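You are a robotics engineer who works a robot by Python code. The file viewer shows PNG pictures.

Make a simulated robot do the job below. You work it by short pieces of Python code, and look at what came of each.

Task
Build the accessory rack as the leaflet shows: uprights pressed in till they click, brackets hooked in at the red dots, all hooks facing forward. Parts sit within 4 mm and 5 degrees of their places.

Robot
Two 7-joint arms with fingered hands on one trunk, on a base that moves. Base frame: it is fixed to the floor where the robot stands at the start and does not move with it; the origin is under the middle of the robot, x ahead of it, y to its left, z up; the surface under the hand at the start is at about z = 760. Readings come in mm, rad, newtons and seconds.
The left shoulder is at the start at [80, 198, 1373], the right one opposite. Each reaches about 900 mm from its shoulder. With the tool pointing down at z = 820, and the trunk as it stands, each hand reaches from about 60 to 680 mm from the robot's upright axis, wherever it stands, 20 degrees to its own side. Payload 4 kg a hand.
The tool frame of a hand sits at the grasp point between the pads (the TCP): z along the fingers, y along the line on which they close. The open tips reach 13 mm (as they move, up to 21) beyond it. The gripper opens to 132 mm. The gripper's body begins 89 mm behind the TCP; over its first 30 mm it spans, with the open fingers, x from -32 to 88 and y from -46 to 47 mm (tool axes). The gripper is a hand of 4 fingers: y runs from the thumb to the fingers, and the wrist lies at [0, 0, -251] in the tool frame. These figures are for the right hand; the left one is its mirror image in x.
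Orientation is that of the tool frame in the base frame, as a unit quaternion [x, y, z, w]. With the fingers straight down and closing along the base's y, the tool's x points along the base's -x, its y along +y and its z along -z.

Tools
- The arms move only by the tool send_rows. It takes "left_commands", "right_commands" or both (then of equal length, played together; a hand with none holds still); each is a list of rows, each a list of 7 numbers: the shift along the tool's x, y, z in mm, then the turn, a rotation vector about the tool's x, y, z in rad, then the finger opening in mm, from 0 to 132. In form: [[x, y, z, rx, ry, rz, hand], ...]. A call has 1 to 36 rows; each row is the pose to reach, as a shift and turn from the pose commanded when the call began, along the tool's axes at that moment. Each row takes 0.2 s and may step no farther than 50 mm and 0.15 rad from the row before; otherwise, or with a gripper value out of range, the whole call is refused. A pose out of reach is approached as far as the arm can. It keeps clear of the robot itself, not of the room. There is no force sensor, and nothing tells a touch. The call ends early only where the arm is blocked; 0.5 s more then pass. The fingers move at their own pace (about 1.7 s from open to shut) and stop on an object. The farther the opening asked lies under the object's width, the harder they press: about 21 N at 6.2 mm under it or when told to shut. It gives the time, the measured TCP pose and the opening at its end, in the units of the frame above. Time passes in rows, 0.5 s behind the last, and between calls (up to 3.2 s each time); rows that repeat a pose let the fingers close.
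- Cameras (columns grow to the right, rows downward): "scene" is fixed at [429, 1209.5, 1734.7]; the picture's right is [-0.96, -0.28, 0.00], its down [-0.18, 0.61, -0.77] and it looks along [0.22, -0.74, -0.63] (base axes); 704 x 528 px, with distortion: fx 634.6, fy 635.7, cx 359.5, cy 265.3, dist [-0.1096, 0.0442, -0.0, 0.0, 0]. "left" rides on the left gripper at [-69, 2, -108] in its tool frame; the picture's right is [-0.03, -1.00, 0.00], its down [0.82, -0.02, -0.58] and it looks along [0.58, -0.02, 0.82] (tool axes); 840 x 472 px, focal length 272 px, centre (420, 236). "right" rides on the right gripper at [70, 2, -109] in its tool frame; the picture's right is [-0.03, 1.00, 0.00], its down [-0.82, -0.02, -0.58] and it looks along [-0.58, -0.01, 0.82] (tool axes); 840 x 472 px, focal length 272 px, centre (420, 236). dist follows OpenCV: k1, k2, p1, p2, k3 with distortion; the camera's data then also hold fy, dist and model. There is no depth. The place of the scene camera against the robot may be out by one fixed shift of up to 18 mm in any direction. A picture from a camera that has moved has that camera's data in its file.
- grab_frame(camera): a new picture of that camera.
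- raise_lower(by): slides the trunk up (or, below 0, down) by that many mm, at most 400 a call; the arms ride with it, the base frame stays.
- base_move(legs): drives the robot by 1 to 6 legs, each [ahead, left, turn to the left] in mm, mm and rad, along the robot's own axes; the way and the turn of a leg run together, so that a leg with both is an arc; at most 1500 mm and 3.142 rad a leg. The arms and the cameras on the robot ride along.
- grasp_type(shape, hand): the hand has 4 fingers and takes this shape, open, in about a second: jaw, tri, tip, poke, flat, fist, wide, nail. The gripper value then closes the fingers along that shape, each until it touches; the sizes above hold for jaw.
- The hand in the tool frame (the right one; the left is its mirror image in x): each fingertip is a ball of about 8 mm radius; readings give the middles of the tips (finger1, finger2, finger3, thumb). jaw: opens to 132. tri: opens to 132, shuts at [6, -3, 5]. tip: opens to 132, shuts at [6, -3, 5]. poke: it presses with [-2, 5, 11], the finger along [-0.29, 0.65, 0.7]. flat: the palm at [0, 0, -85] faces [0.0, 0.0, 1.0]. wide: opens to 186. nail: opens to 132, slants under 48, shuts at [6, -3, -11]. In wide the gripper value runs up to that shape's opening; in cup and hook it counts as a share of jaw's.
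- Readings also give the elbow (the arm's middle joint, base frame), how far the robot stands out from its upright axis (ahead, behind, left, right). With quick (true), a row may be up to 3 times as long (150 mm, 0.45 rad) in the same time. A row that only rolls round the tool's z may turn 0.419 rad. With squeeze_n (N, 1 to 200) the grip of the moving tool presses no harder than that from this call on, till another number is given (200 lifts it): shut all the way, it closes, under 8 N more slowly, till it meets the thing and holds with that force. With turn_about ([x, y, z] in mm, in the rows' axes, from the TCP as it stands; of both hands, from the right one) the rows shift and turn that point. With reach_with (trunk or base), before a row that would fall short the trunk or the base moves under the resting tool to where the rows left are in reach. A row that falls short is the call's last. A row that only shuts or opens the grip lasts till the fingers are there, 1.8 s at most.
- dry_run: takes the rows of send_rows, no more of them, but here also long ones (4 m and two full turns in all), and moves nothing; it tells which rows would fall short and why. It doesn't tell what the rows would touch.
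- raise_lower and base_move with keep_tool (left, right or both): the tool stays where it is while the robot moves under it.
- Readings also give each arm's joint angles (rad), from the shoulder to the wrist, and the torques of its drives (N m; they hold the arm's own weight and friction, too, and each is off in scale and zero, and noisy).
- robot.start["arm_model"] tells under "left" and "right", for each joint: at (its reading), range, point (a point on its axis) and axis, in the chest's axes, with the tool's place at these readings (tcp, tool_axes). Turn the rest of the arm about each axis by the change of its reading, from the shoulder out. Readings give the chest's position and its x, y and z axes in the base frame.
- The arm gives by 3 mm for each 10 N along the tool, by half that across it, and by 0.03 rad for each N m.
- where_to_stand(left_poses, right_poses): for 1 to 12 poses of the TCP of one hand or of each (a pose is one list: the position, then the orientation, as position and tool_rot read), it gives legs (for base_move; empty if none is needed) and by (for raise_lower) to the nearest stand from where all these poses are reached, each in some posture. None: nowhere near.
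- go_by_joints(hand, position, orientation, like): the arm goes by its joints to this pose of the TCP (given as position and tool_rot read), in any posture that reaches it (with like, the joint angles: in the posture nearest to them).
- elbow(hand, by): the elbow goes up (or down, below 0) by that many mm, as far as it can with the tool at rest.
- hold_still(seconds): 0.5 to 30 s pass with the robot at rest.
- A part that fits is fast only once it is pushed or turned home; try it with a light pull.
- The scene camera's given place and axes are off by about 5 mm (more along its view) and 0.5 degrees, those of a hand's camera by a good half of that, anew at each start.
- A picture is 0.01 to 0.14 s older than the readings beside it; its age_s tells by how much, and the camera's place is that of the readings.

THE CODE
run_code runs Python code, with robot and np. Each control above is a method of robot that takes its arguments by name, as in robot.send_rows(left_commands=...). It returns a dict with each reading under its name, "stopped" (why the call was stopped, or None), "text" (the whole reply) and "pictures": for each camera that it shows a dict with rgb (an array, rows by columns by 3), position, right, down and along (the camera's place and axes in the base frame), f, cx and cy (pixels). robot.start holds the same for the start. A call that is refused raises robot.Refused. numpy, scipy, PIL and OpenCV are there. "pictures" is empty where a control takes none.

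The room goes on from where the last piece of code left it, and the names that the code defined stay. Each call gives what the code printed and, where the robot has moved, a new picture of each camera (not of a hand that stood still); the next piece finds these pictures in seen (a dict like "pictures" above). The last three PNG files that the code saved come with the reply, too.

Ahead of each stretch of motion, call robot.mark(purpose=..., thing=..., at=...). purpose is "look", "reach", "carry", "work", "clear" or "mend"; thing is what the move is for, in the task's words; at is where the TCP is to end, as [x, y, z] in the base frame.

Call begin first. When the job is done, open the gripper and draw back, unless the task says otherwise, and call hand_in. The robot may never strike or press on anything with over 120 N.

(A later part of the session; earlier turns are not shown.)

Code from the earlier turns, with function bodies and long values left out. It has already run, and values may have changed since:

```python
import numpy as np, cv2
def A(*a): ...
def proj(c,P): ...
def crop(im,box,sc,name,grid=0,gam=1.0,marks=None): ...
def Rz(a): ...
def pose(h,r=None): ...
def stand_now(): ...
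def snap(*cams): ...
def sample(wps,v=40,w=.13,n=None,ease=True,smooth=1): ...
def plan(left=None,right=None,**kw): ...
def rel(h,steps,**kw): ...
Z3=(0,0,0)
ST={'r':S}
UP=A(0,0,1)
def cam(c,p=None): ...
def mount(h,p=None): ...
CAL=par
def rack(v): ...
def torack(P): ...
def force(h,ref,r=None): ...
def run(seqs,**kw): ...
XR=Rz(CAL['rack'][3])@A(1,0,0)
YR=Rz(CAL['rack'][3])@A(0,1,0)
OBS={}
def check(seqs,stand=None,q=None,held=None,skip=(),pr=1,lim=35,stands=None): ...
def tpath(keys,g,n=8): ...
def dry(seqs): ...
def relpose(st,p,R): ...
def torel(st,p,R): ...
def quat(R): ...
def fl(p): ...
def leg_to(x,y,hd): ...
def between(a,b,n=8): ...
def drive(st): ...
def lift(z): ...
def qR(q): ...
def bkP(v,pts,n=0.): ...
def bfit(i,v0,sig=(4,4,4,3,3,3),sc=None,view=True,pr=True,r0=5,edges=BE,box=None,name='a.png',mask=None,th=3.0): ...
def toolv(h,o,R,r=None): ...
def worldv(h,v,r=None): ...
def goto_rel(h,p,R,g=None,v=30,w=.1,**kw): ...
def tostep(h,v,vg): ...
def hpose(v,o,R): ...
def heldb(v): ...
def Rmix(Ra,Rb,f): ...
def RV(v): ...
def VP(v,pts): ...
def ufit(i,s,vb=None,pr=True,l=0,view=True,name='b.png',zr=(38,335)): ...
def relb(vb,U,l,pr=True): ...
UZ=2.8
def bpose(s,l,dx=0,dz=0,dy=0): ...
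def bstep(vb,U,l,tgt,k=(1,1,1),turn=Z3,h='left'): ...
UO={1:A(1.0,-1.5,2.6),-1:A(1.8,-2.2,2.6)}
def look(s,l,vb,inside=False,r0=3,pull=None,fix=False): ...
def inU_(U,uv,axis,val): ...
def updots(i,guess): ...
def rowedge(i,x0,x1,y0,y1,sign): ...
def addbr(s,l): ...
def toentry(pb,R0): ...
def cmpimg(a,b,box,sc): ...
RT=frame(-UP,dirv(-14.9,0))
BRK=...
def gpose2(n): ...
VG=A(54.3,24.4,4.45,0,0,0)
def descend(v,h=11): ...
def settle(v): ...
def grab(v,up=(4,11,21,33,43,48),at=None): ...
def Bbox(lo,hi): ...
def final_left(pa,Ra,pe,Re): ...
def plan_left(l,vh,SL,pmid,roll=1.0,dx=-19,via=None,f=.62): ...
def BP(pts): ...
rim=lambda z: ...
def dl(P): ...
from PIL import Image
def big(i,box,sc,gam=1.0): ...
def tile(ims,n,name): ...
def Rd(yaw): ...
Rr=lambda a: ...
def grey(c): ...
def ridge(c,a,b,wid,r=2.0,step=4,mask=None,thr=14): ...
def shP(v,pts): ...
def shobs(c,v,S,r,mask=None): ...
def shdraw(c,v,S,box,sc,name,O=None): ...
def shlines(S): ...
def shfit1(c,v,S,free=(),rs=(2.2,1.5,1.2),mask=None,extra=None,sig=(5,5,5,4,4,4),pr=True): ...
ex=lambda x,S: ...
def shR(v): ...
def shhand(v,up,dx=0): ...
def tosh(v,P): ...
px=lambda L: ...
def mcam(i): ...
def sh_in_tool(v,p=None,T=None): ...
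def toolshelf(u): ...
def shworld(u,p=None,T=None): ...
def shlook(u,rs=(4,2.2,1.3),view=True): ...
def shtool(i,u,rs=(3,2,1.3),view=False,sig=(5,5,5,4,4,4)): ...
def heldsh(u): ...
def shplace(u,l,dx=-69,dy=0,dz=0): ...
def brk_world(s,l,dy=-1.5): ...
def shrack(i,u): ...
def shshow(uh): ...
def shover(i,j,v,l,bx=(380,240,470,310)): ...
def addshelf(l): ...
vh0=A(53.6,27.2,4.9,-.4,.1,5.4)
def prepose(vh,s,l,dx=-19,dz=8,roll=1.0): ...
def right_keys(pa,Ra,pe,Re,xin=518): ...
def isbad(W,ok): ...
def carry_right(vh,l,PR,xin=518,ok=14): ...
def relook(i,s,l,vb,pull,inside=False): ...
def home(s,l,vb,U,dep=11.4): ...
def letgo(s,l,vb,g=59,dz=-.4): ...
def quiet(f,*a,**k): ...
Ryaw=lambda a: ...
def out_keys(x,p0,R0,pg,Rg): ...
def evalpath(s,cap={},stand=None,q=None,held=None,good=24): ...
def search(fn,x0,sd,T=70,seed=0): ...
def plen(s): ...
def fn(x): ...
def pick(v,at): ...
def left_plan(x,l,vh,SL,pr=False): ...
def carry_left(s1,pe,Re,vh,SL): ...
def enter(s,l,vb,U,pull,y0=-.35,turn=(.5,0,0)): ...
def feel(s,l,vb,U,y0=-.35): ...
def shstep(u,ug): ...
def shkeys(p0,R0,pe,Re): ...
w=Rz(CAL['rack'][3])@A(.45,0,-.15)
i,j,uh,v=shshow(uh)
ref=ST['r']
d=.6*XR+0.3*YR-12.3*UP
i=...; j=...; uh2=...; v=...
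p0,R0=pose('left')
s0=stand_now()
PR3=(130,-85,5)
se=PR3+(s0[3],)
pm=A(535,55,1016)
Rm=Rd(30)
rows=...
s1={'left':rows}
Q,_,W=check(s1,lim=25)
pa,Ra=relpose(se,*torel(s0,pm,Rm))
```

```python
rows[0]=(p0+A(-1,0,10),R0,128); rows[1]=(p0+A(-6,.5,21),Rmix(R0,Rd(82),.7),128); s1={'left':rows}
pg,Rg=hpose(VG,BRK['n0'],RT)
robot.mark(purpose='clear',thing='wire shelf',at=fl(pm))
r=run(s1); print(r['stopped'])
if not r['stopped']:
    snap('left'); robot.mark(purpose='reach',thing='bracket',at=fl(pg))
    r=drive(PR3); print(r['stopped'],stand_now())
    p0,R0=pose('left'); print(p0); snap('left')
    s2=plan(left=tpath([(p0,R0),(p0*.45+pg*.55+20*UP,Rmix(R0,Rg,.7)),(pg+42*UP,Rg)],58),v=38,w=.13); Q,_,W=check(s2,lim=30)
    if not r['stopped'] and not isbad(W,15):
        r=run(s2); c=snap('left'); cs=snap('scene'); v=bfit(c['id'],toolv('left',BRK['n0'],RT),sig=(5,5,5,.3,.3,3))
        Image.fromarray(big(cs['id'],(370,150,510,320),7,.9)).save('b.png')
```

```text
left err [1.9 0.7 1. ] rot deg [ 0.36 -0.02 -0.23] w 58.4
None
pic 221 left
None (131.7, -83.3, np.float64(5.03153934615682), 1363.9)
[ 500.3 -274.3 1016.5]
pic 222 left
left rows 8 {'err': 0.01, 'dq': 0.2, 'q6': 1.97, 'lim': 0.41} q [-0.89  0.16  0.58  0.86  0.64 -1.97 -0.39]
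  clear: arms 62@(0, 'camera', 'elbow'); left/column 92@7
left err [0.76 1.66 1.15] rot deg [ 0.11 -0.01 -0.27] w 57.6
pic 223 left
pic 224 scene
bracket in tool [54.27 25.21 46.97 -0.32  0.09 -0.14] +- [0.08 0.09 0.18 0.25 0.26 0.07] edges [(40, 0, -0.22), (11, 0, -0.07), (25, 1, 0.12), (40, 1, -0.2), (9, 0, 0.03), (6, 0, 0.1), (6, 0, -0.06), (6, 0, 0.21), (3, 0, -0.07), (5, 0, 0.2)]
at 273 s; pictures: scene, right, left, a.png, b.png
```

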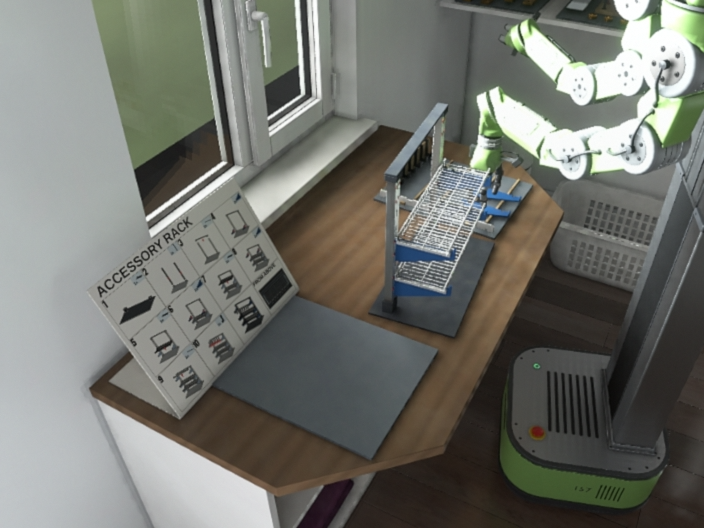

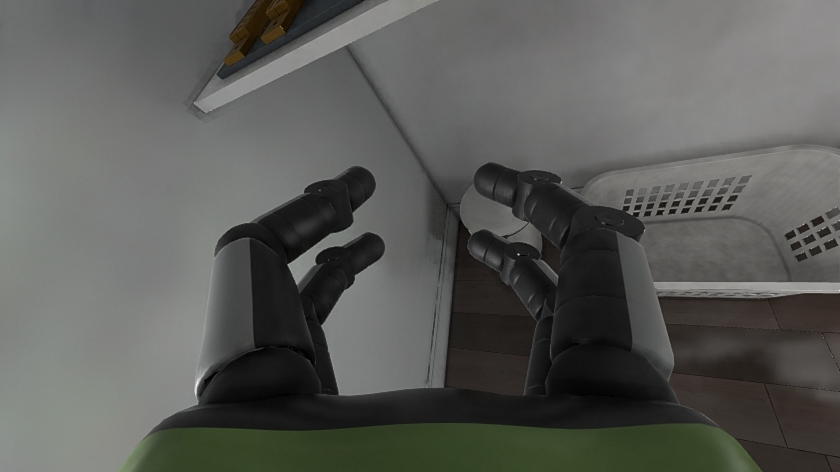

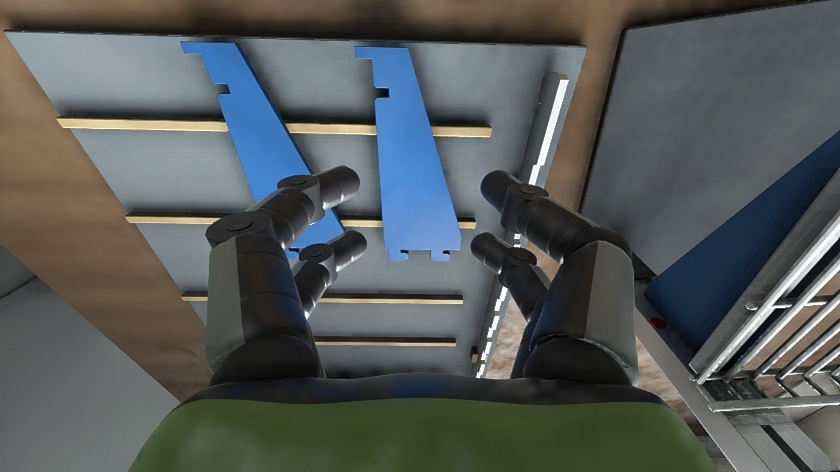

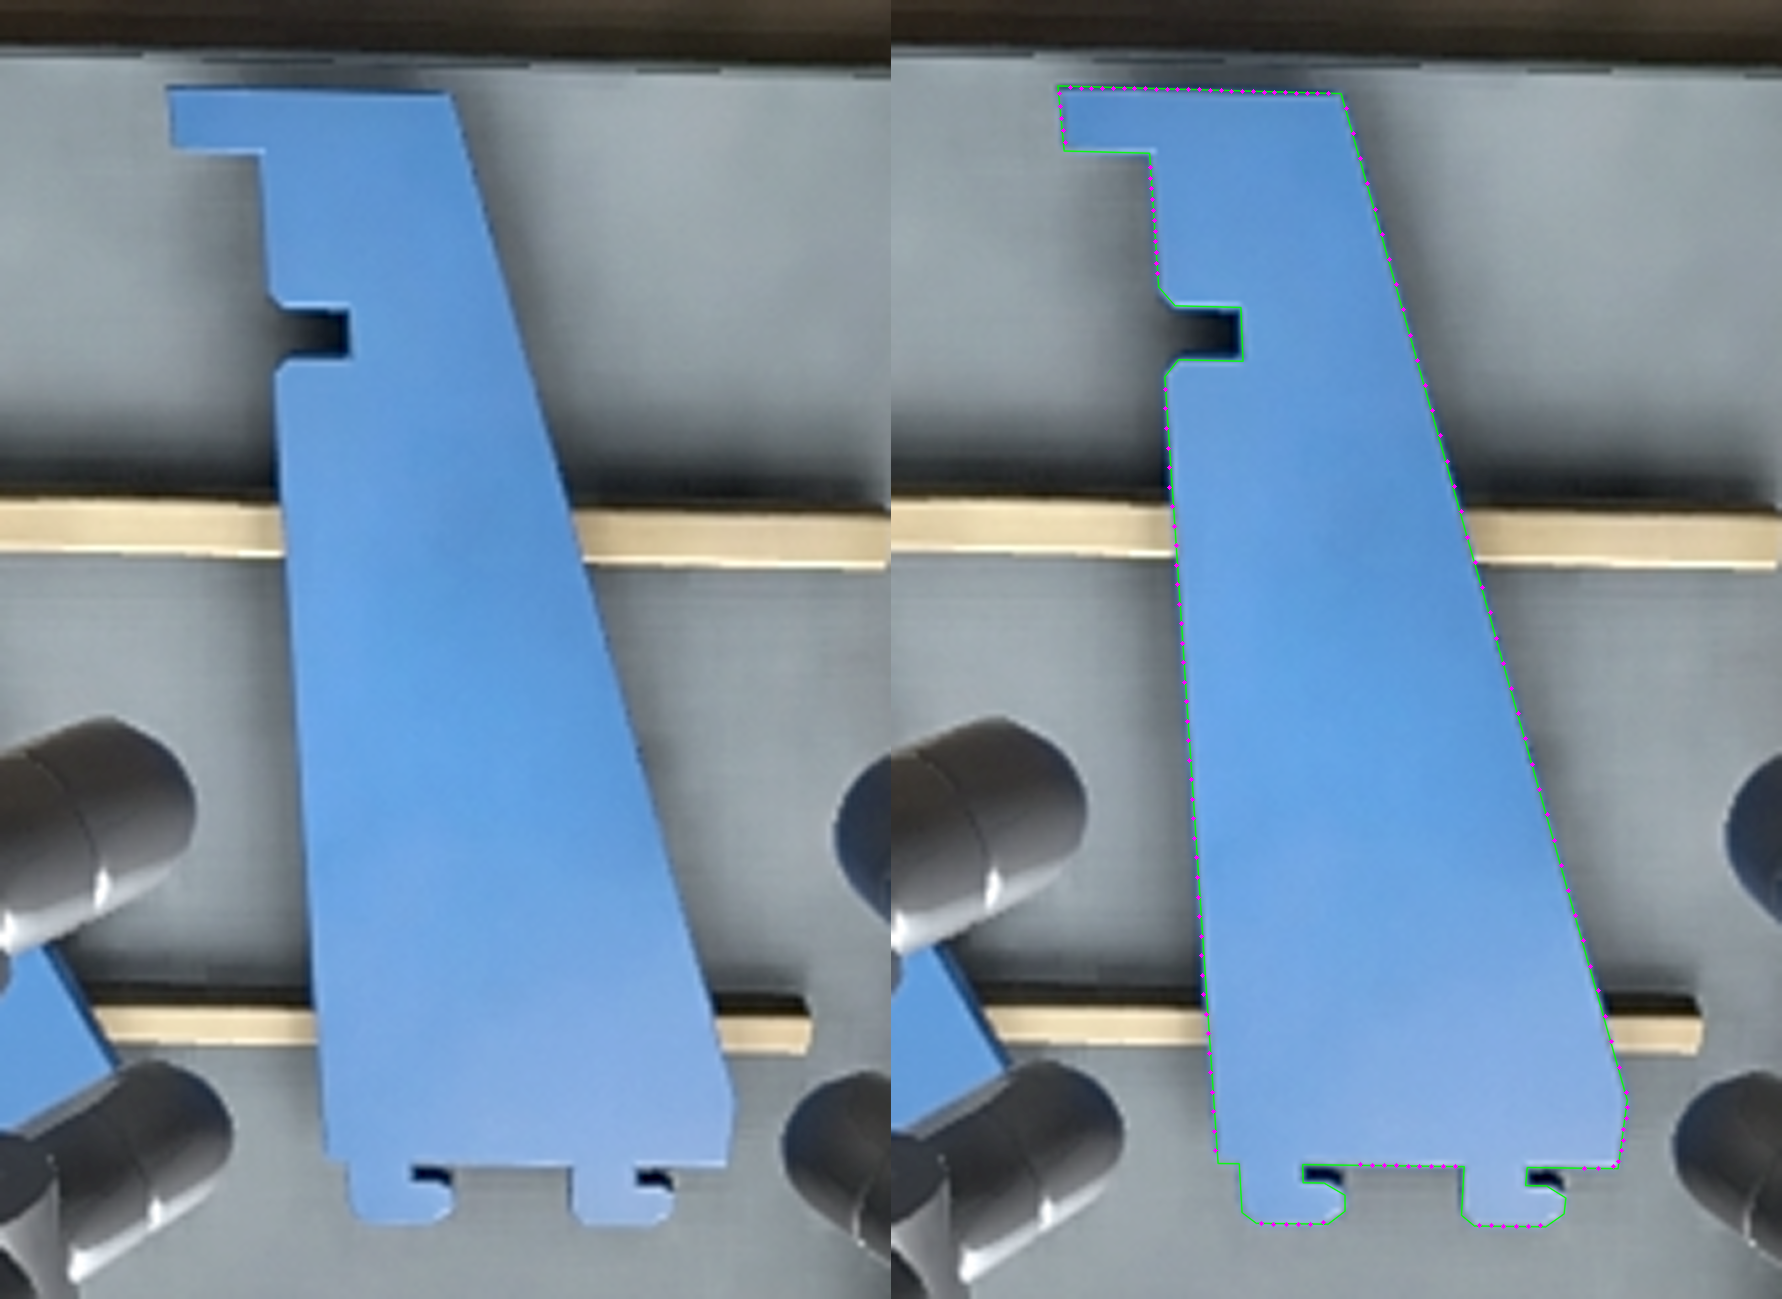

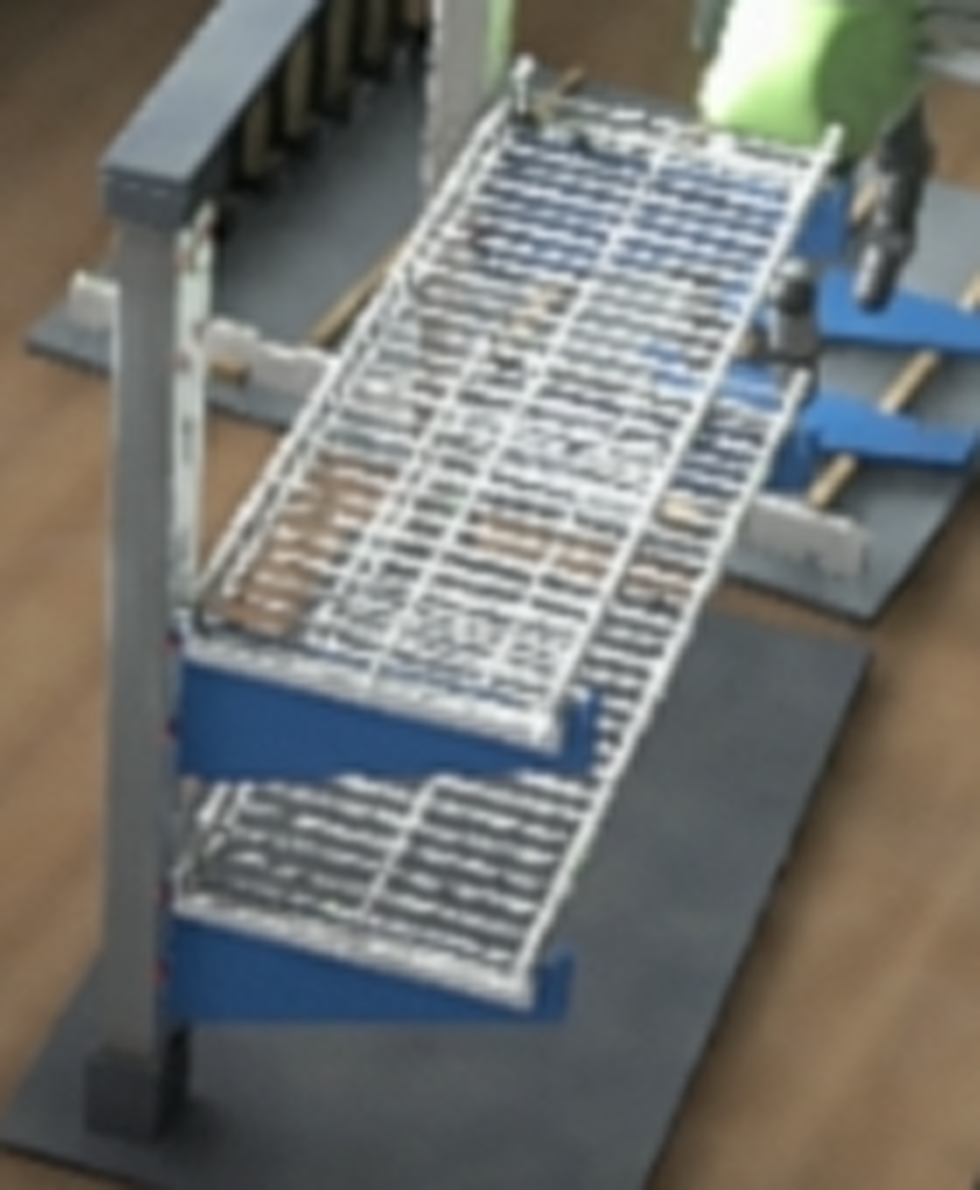

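```python
vh=pick(v,prepose(vh0,-1,2)[0])
```

```text
left p [ 520.6 -217.7  793.3] err [-1.82  2.76  0.84] rot deg [-0.11  0.01 -0.19] w 57.6
pic 225 left
bracket in tool [55.82 25.81 15.61  0.2   0.04 -0.03] +- [0.07 0.08 0.13 0.2  0.24 0.07] edges [(40, 0, -0.27), (13, 0, -0.06), (31, 1, 0.16), (40, 1, -0.31), (11, 0, -0.14), (7, 0, 0.02), (7, 0, 0.03), (6, 0, 0.26), (4, 0, 0.09), (6, 0, 0.17)]
left p [ 523.2 -222.2  783.6] err [-0.29  0.1   2.24] rot deg [-0.01 -0.11 -0.22] w 57.9
pic 226 left
bracket in tool [51.89 22.77  4.69  0.34  0.81 -0.09] +- [0.23 0.07 0.2  0.18 0.28 0.07] edges [(40, 0, -0.0), (14, 0, 0.05), (40, 1, 0.08), (11, 0, -0.05), (8, 0, -0.02), (8, 0, 0.15), (6, 0, 0.01), (4, 0, -0.06), (6, 0, -0.01)]
NOT GRIPPED [-2.41 -1.63  0.24  0.34  0.81 -0.09]
at 275 s; pictures: scene, left, a.png
```

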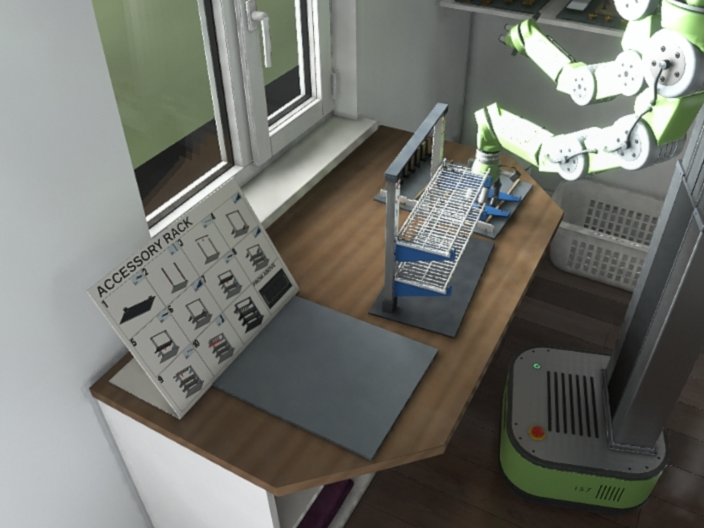

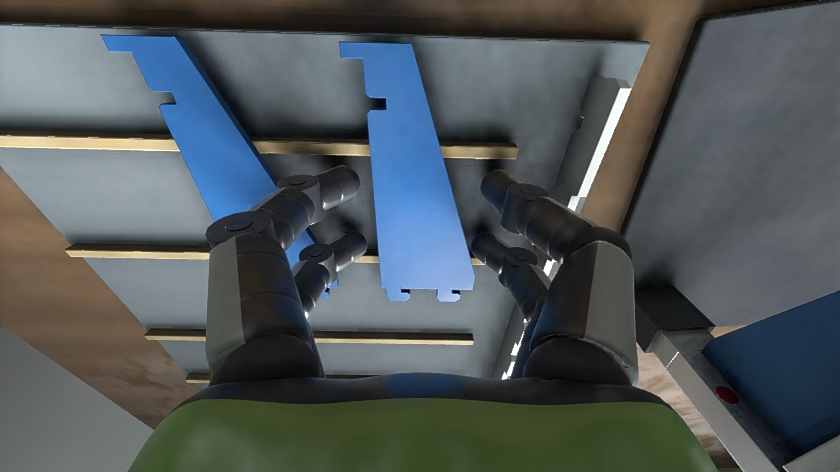

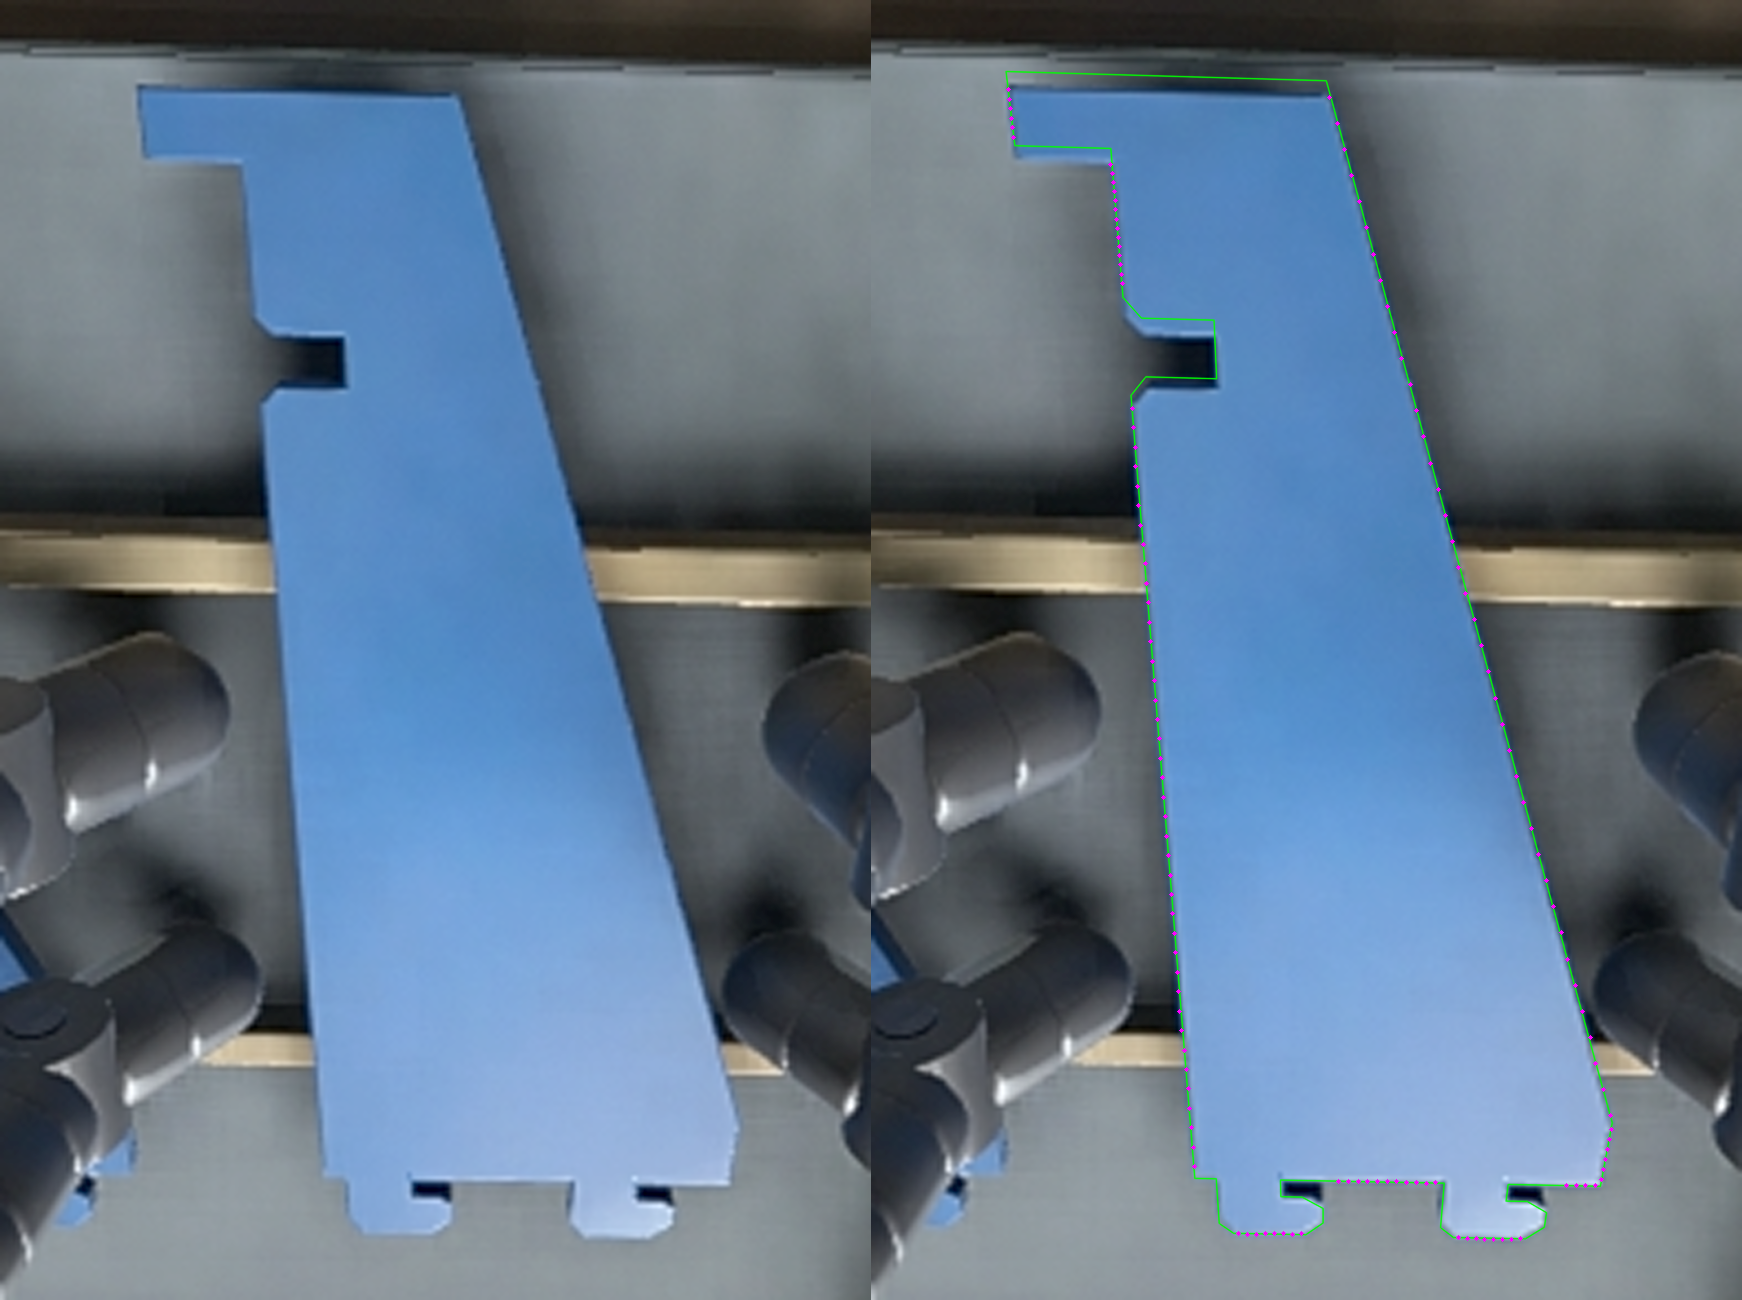

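```python
v=bfit(226,A(52.8,22.8,5.2,0,0,0),sig=(5,5,5,.4,.4,3),r0=5,view=False)
if abs(v[0]-52.8)<1: vg,vh=grab(v,at=prepose(vh0,-1,2)[0])
```

```text
bracket in tool [52.94 22.62  5.48  0.21  0.21 -0.11] +- [0.03 0.08 0.11 0.18 0.22 0.07] edges [(40, 0, -0.32), (14, 0, -0.01), (34, 0, 0.04), (40, 1, -0.47), (11, 0, -0.21), (8, 0, 0.0), (7, 0, 0.27), (6, 0, 0.2), (4, 0, -0.12), (7, 0, 0.09)]
left p [ 522.7 -220.8  782.6] err [-0.22  0.32  2.39] rot deg [-0.11  0.01 -0.22] w 35.5
[[-17.9, 26.3, 5.1], [18.4, 29.4, 4.7], [18.0, -30.6, 4.8], [-17.2, -22.1, 4.9]]
pic 227 left
bracket in tool [54.3  26.04  4.73  0.29  0.01  5.08] +- [0.06 0.08 0.11 0.18 0.18 0.05] edges [(27, 0, -0.37), (14, 0, -0.12), (34, 1, 0.22), (28, 0, -0.12), (11, 0, -0.16), (8, 0, 0.06), (7, 0, 0.03), (6, 0, 0.17), (4, 0, -0.08), (7, 0, 0.23)]
left p [ 523.6 -220.   829.8] err [0.68 1.12 1.59] rot deg [-0.13 -0.1  -0.22] w 35.5
pic 228 left
bracket in tool [54.28 26.09  5.41  0.92 -0.57  5.38] +- [0.06 0.09 0.14 0.26 0.17 0.06] edges [(27, 0, -0.15), (14, 0, -0.02), (34, 1, 0.1), (28, 0, 0.01), (11, 0, 0.08), (7, 0, -0.17), (5, 0, 0.1), (5, 0, 0.21), (4, 0, -1.24), (7, 0, 0.04)]
at 279 s; pictures: scene, left, b.png, a.png
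```

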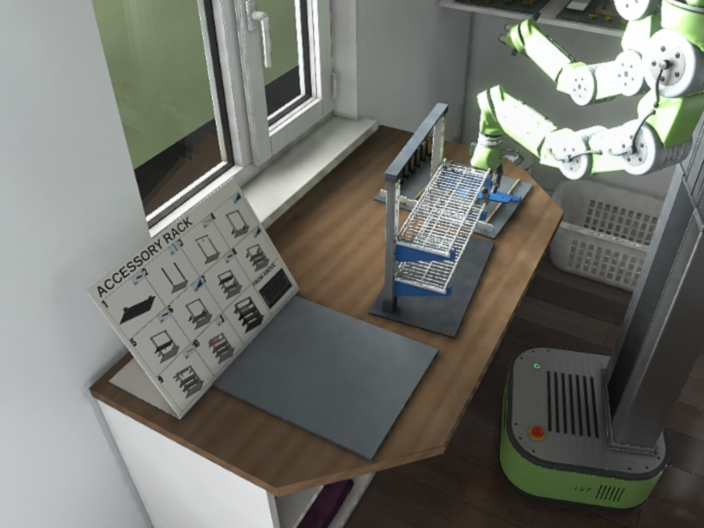

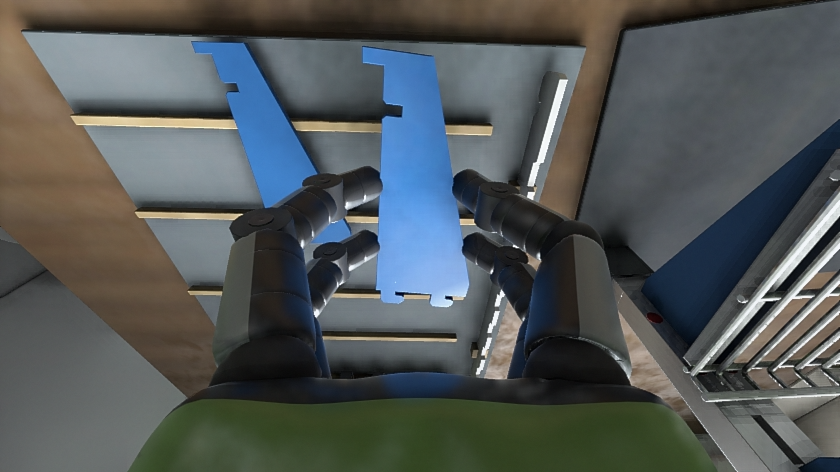

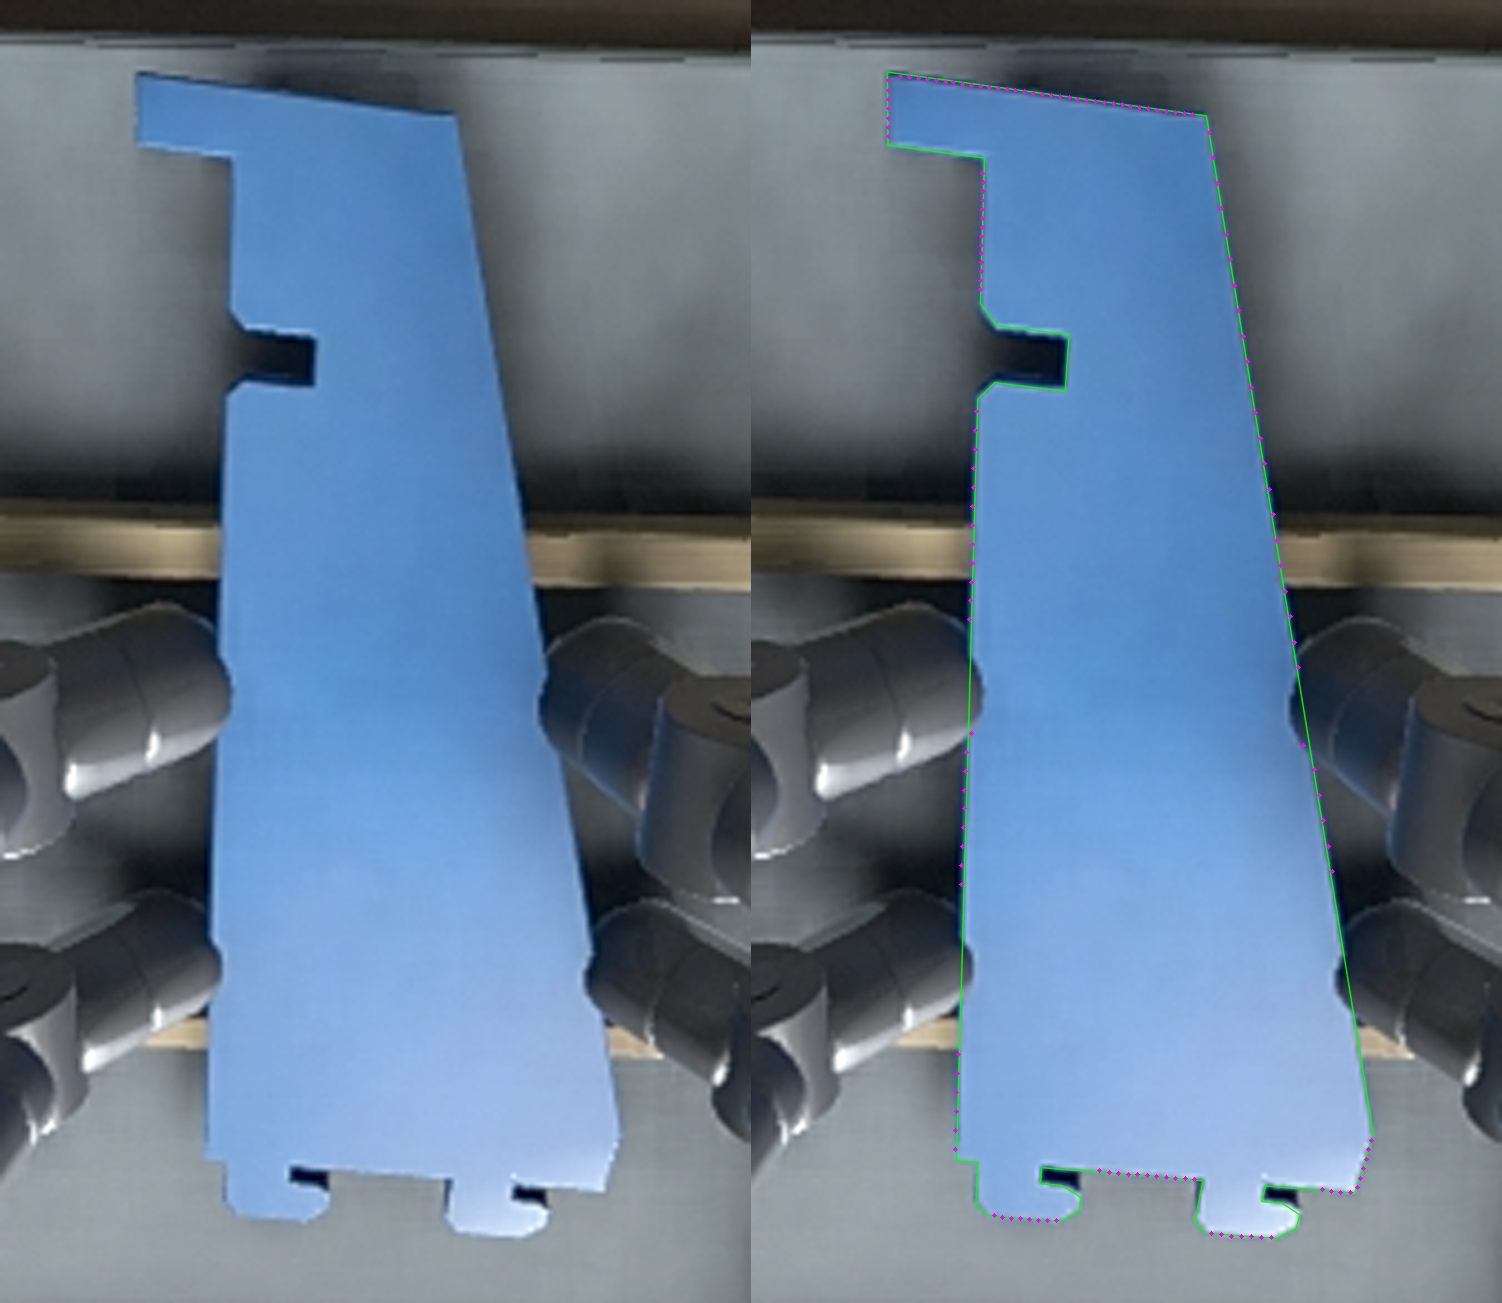

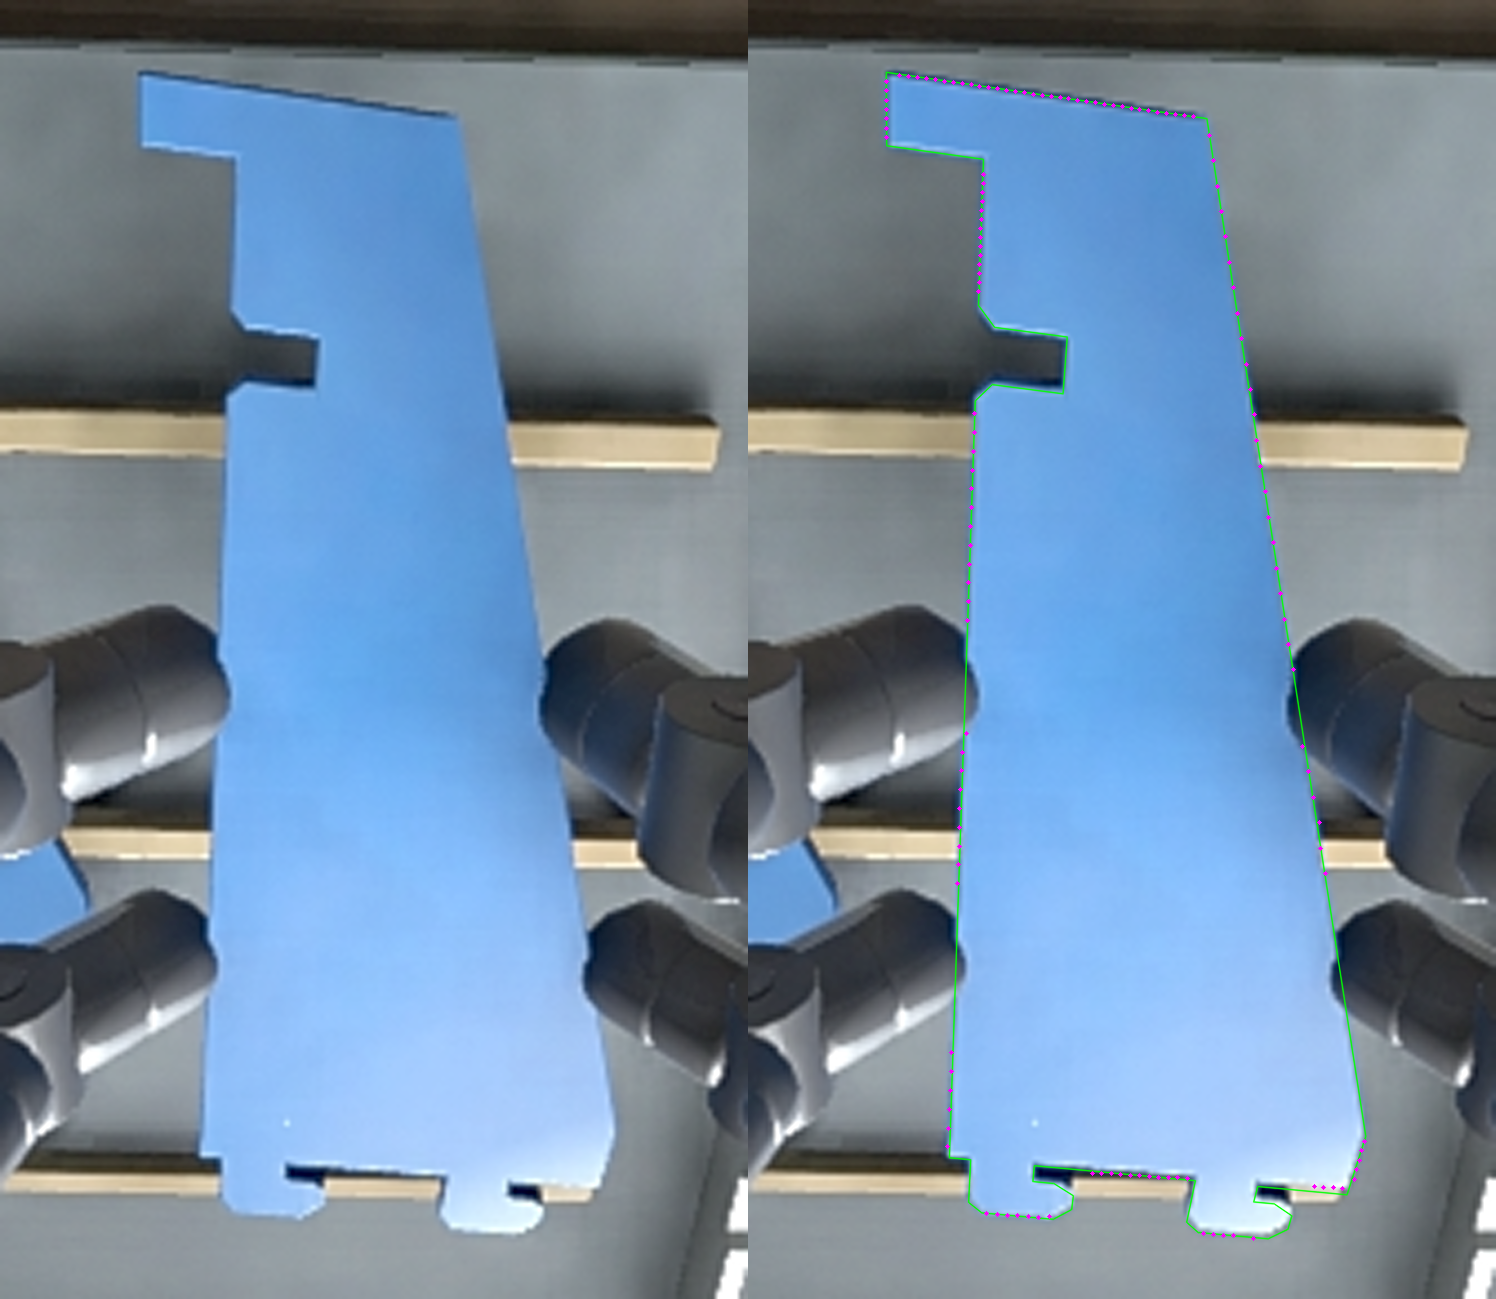

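```python
vh[2:5]=(4.85,.3,-.1); H={'left':heldb(vh)}
p0,R0=pose('left'); pe,Re=prepose(vh,-1,2,roll=.6); print(pe)
def rkeys(x): return [(p0,R0),(A(x[0],x[1],x[2]),Rmix(R0,Re,x[3])),(A(x[4],x[5],x[6]),Rmix(R0,Re,x[7])),(pe-10*XR-30*YR+5*UP,Rmix(R0,Re,x[8])),(pe,Re)]
def fn(x):
    s1=plan(left=tpath(rkeys(x),0),v=36,w=.11); c,info,W=evalpath(s1,cap={'upR':5},held=H,good=28); i=info['left']
    return c+i['err']*30+max(0,i['dq']-.2)*600+plen(s1['left'])*.15
xr2=search(fn,A(520,-220,960,.15,520,-170,1060,.6,.95),[8,12,15,.06,8,15,15,.08,.03],T=50)
s1=plan(left=tpath(rkeys(xr2),0),v=36,w=.11); Q,_,W=check(s1,held=H,lim=35); dry(s1)
ps,Rs=prepose(vh,-1,2,0,8,.6); ps2,_=prepose(vh,-1,2,0,0,.6); check({'left':[(ps,Rs,40),(ps2,Rs,40),(ps2,Rs,59)]},q=Q,lim=30);
```

```text
[ 549.58  -71.32 1082.18]
tries 112 cost 495.3 [516.68, -218.75, 913.98, 0.09, 519.54, -194.98, 1009.47, 0.65, 1.05]
left rows 20 {'err': 0.01, 'dq': 0.13, 'q6': 1.95, 'lim': 0.42} q [ 0.06 -0.28  0.92  1.03  2.44 -2.31 -0.52]
  clear: left/held/upR 6@19; left/held/bar 7@19; left/wrist/bar 24@19; left/column 27@17; left/finger/rimF1 30@12; left/palm/bar 30@19; left/wrist/upL 32@19; arms 140@(0, 'elbow', 'upper')
DRY ['every row is in reach']
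left rows 3 {'err': 0.0, 'dq': 0.02, 'q6': 2.29, 'lim': 0.44} q [ 0.05 -0.19  0.88  0.96  2.42 -2.29 -0.57]
  clear: left/wrist/bar 7@0; left/palm/bar 11@0; left/wrist/upL 15@1; left/finger/bar 16@2; left/neck/bar 19@0; left/finger/upR 23@2; left/column 48@0; arms 211@(0, 'upper', 'upper')
at 279 s; pictures: scene
```

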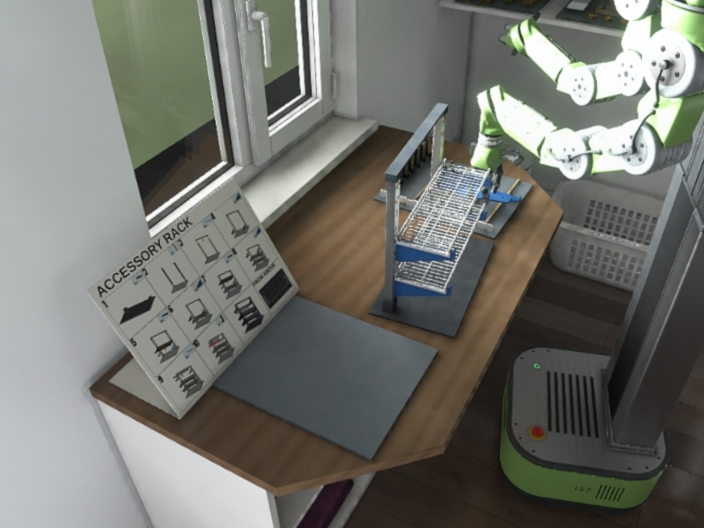

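```python
print(OBS['bar'],torack(OBS['bar'][0]) if isinstance(OBS['bar'],(tuple,list)) else '')
out=[]
for i,s in((196,-1),(207,1)):
    U_=quiet(ufit,i,s,None,True,True,1,False); M=mount('left')
    out.append((i,U_))
    o,R=U_; 
    print(i,o,R)
```

```text
(array([ 647.84,   64.11, 1114.74]), array([ 13.3, 165.5,   8.5]), array([[ 0.99,  0.12,  0.  ],
       [-0.12,  0.99,  0.  ],
       [ 0.  ,  0.  ,  1.  ]])) [ -0.7   0.  348.5]
196 [  88.63 -167.49    9.21] [[ 0.99  0.   -0.13]
 [ 0.13 -0.01  0.99]
 [ 0.   -1.   -0.01]]
207 [  77.48 -169.89    8.07] [[ 1.    0.   -0.07]
 [ 0.07 -0.01  1.  ]
 [ 0.   -1.   -0.01]]
at 279 s; pictures: none, as the robot has not moved
```

```python
ims=[]
for i,s in((196,-1),(207,1)):
    c=cam(i); mk=[]
    for z in (326,334,340,350): mk.append(proj(c,np.array([rack((-9+UO[s][0]-1,150*s+UO[s][1]+y,z+UZ)) for y in(-12.5,12.5)])))
    ims.append(crop(c,(70,230,230,330),9,None,marks=mk,gam=.7))
tile(ims,1,'a.png')
```

```text
at 279 s; pictures: a.png
```

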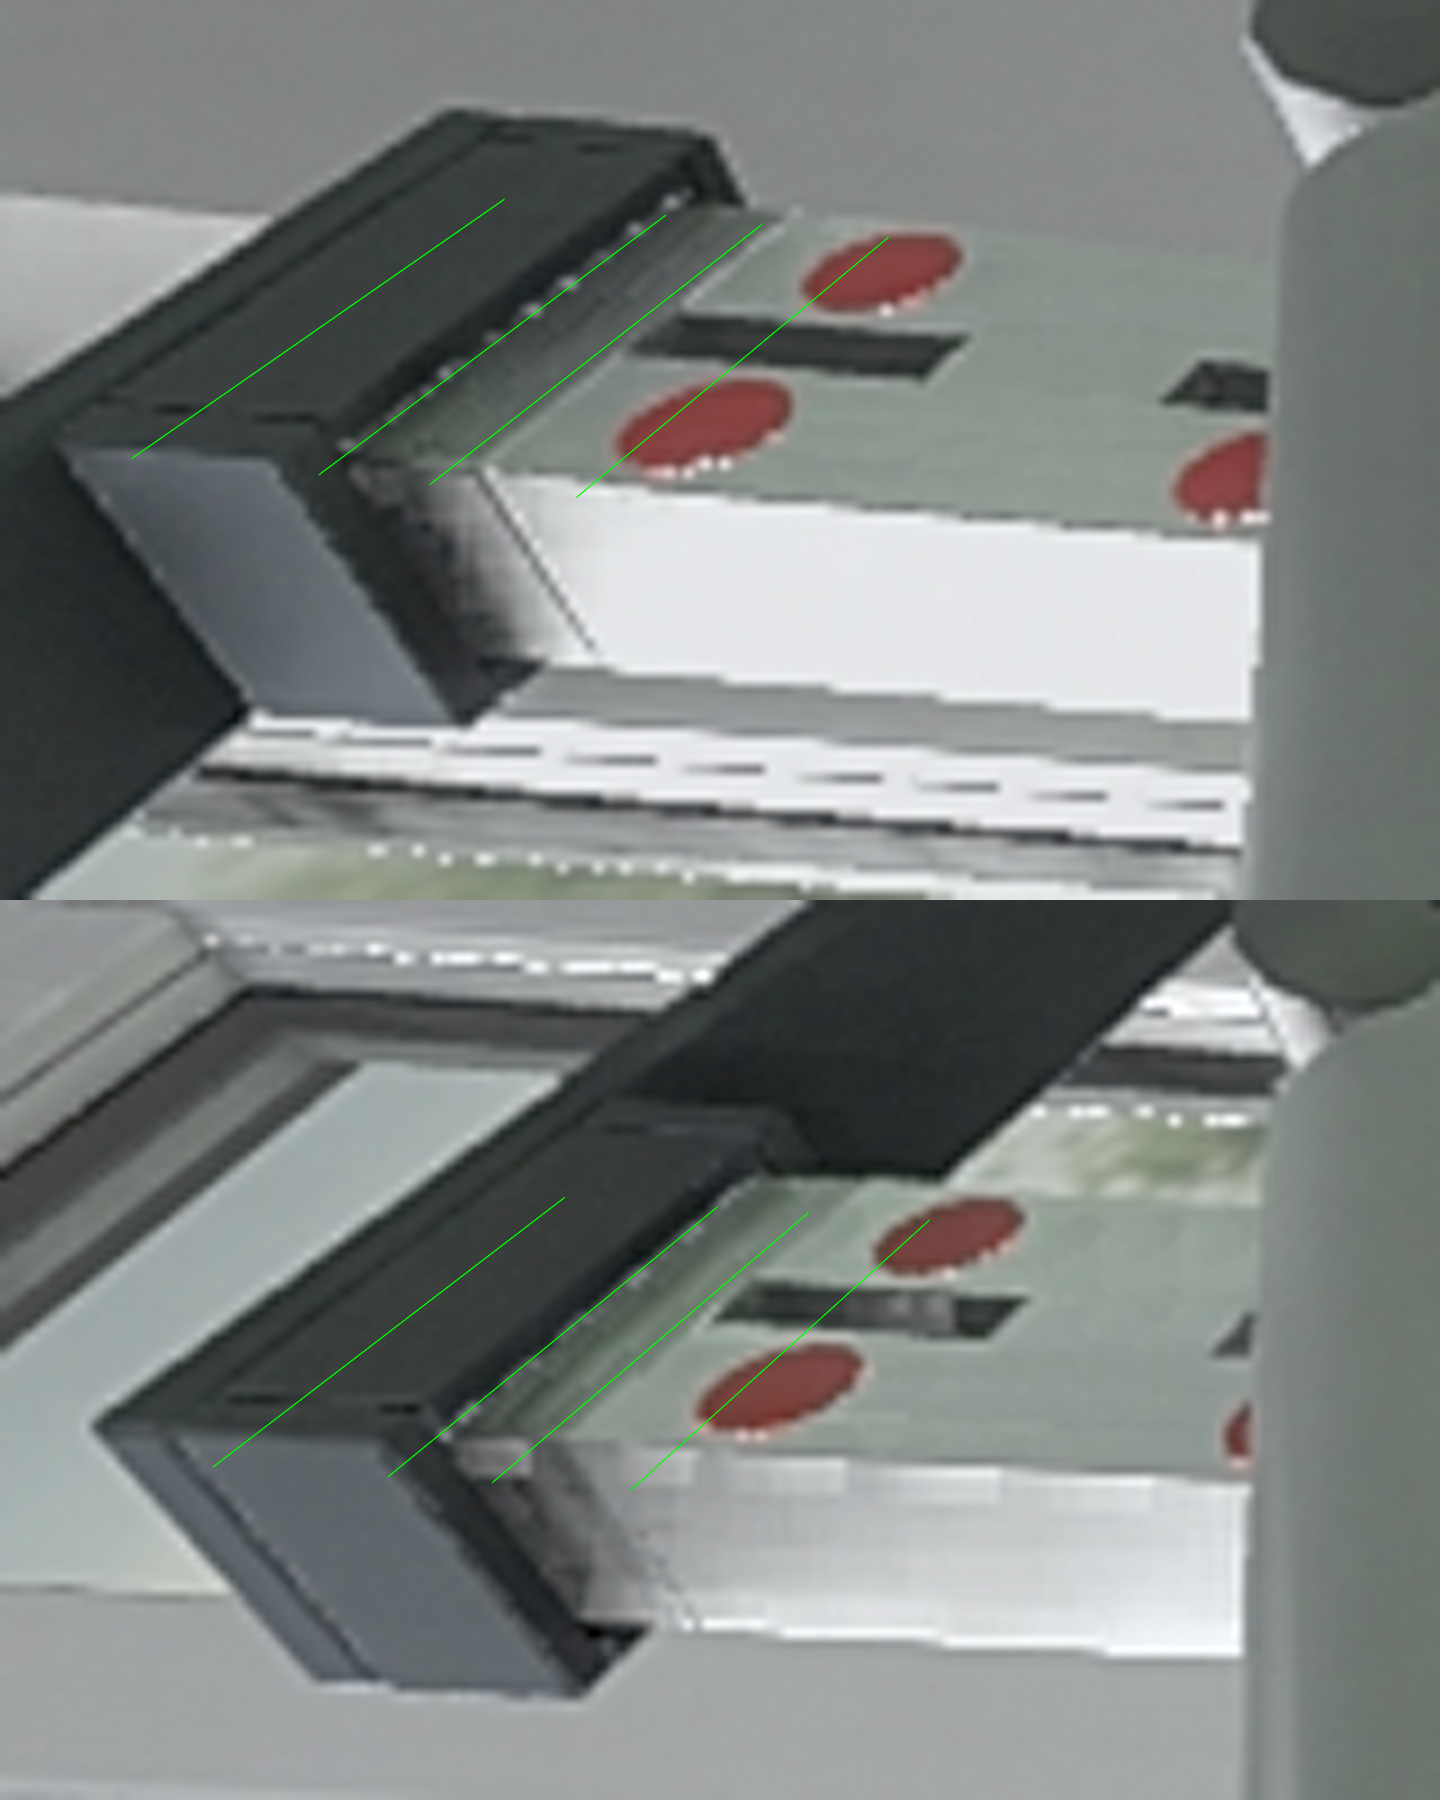

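```python
xr2[8]=1.0; pe,Re=prepose(vh,-1,2,roll=-.3)
s1=plan(left=tpath(rkeys(xr2),0),v=36,w=.11); Q,_,W=check(s1,held=H,lim=35); dry(s1)
if not [b for b in isbad(W,20) if b[0][1:]!=('held','bar')]:
    robot.mark(purpose='carry',thing='bracket',at=fl(pe)); r=run(s1); print(r['stopped']); vb,U=look(-1,2,vh,pull=vh[2:5])
```

```text
left rows 19 {'err': 0.01, 'dq': 0.14, 'q6': 1.95, 'lim': 0.41} q [ 0.06 -0.28  0.93  1.01  2.45 -2.31 -0.54]
  clear: left/held/upR 6@18; left/held/bar 7@18; left/wrist/bar 26@18; left/column 26@16; left/palm/bar 30@18; left/finger/rimF1 32@11; left/wrist/upL 32@18; arms 140@(0, 'elbow', 'upper')
DRY ['every row is in reach']
left err [ 1.66  0.65 -0.31] rot deg [-0.02  0.19  0.12] w 35.5
None
pic 229 left
in hand [54.72 26.29  5.4  -0.22 -0.96  5.44]
upright: shift (rack axes) [ 1.1  -0.32 -0.25] turn [ 0.34  0.11 -0.38] +- [0.56 0.11 0.45 0.11 0.13 0.49] dots 3 edges 20 med 0.26
hooks (depth in, y, z over seat) [-7.06  0.44  8.09] [-7.07 -0.25  8.1 ] turn [-1.24  0.   -0.33] root gap 18.06 18.07
at 283 s; pictures: scene, left, b.png
```

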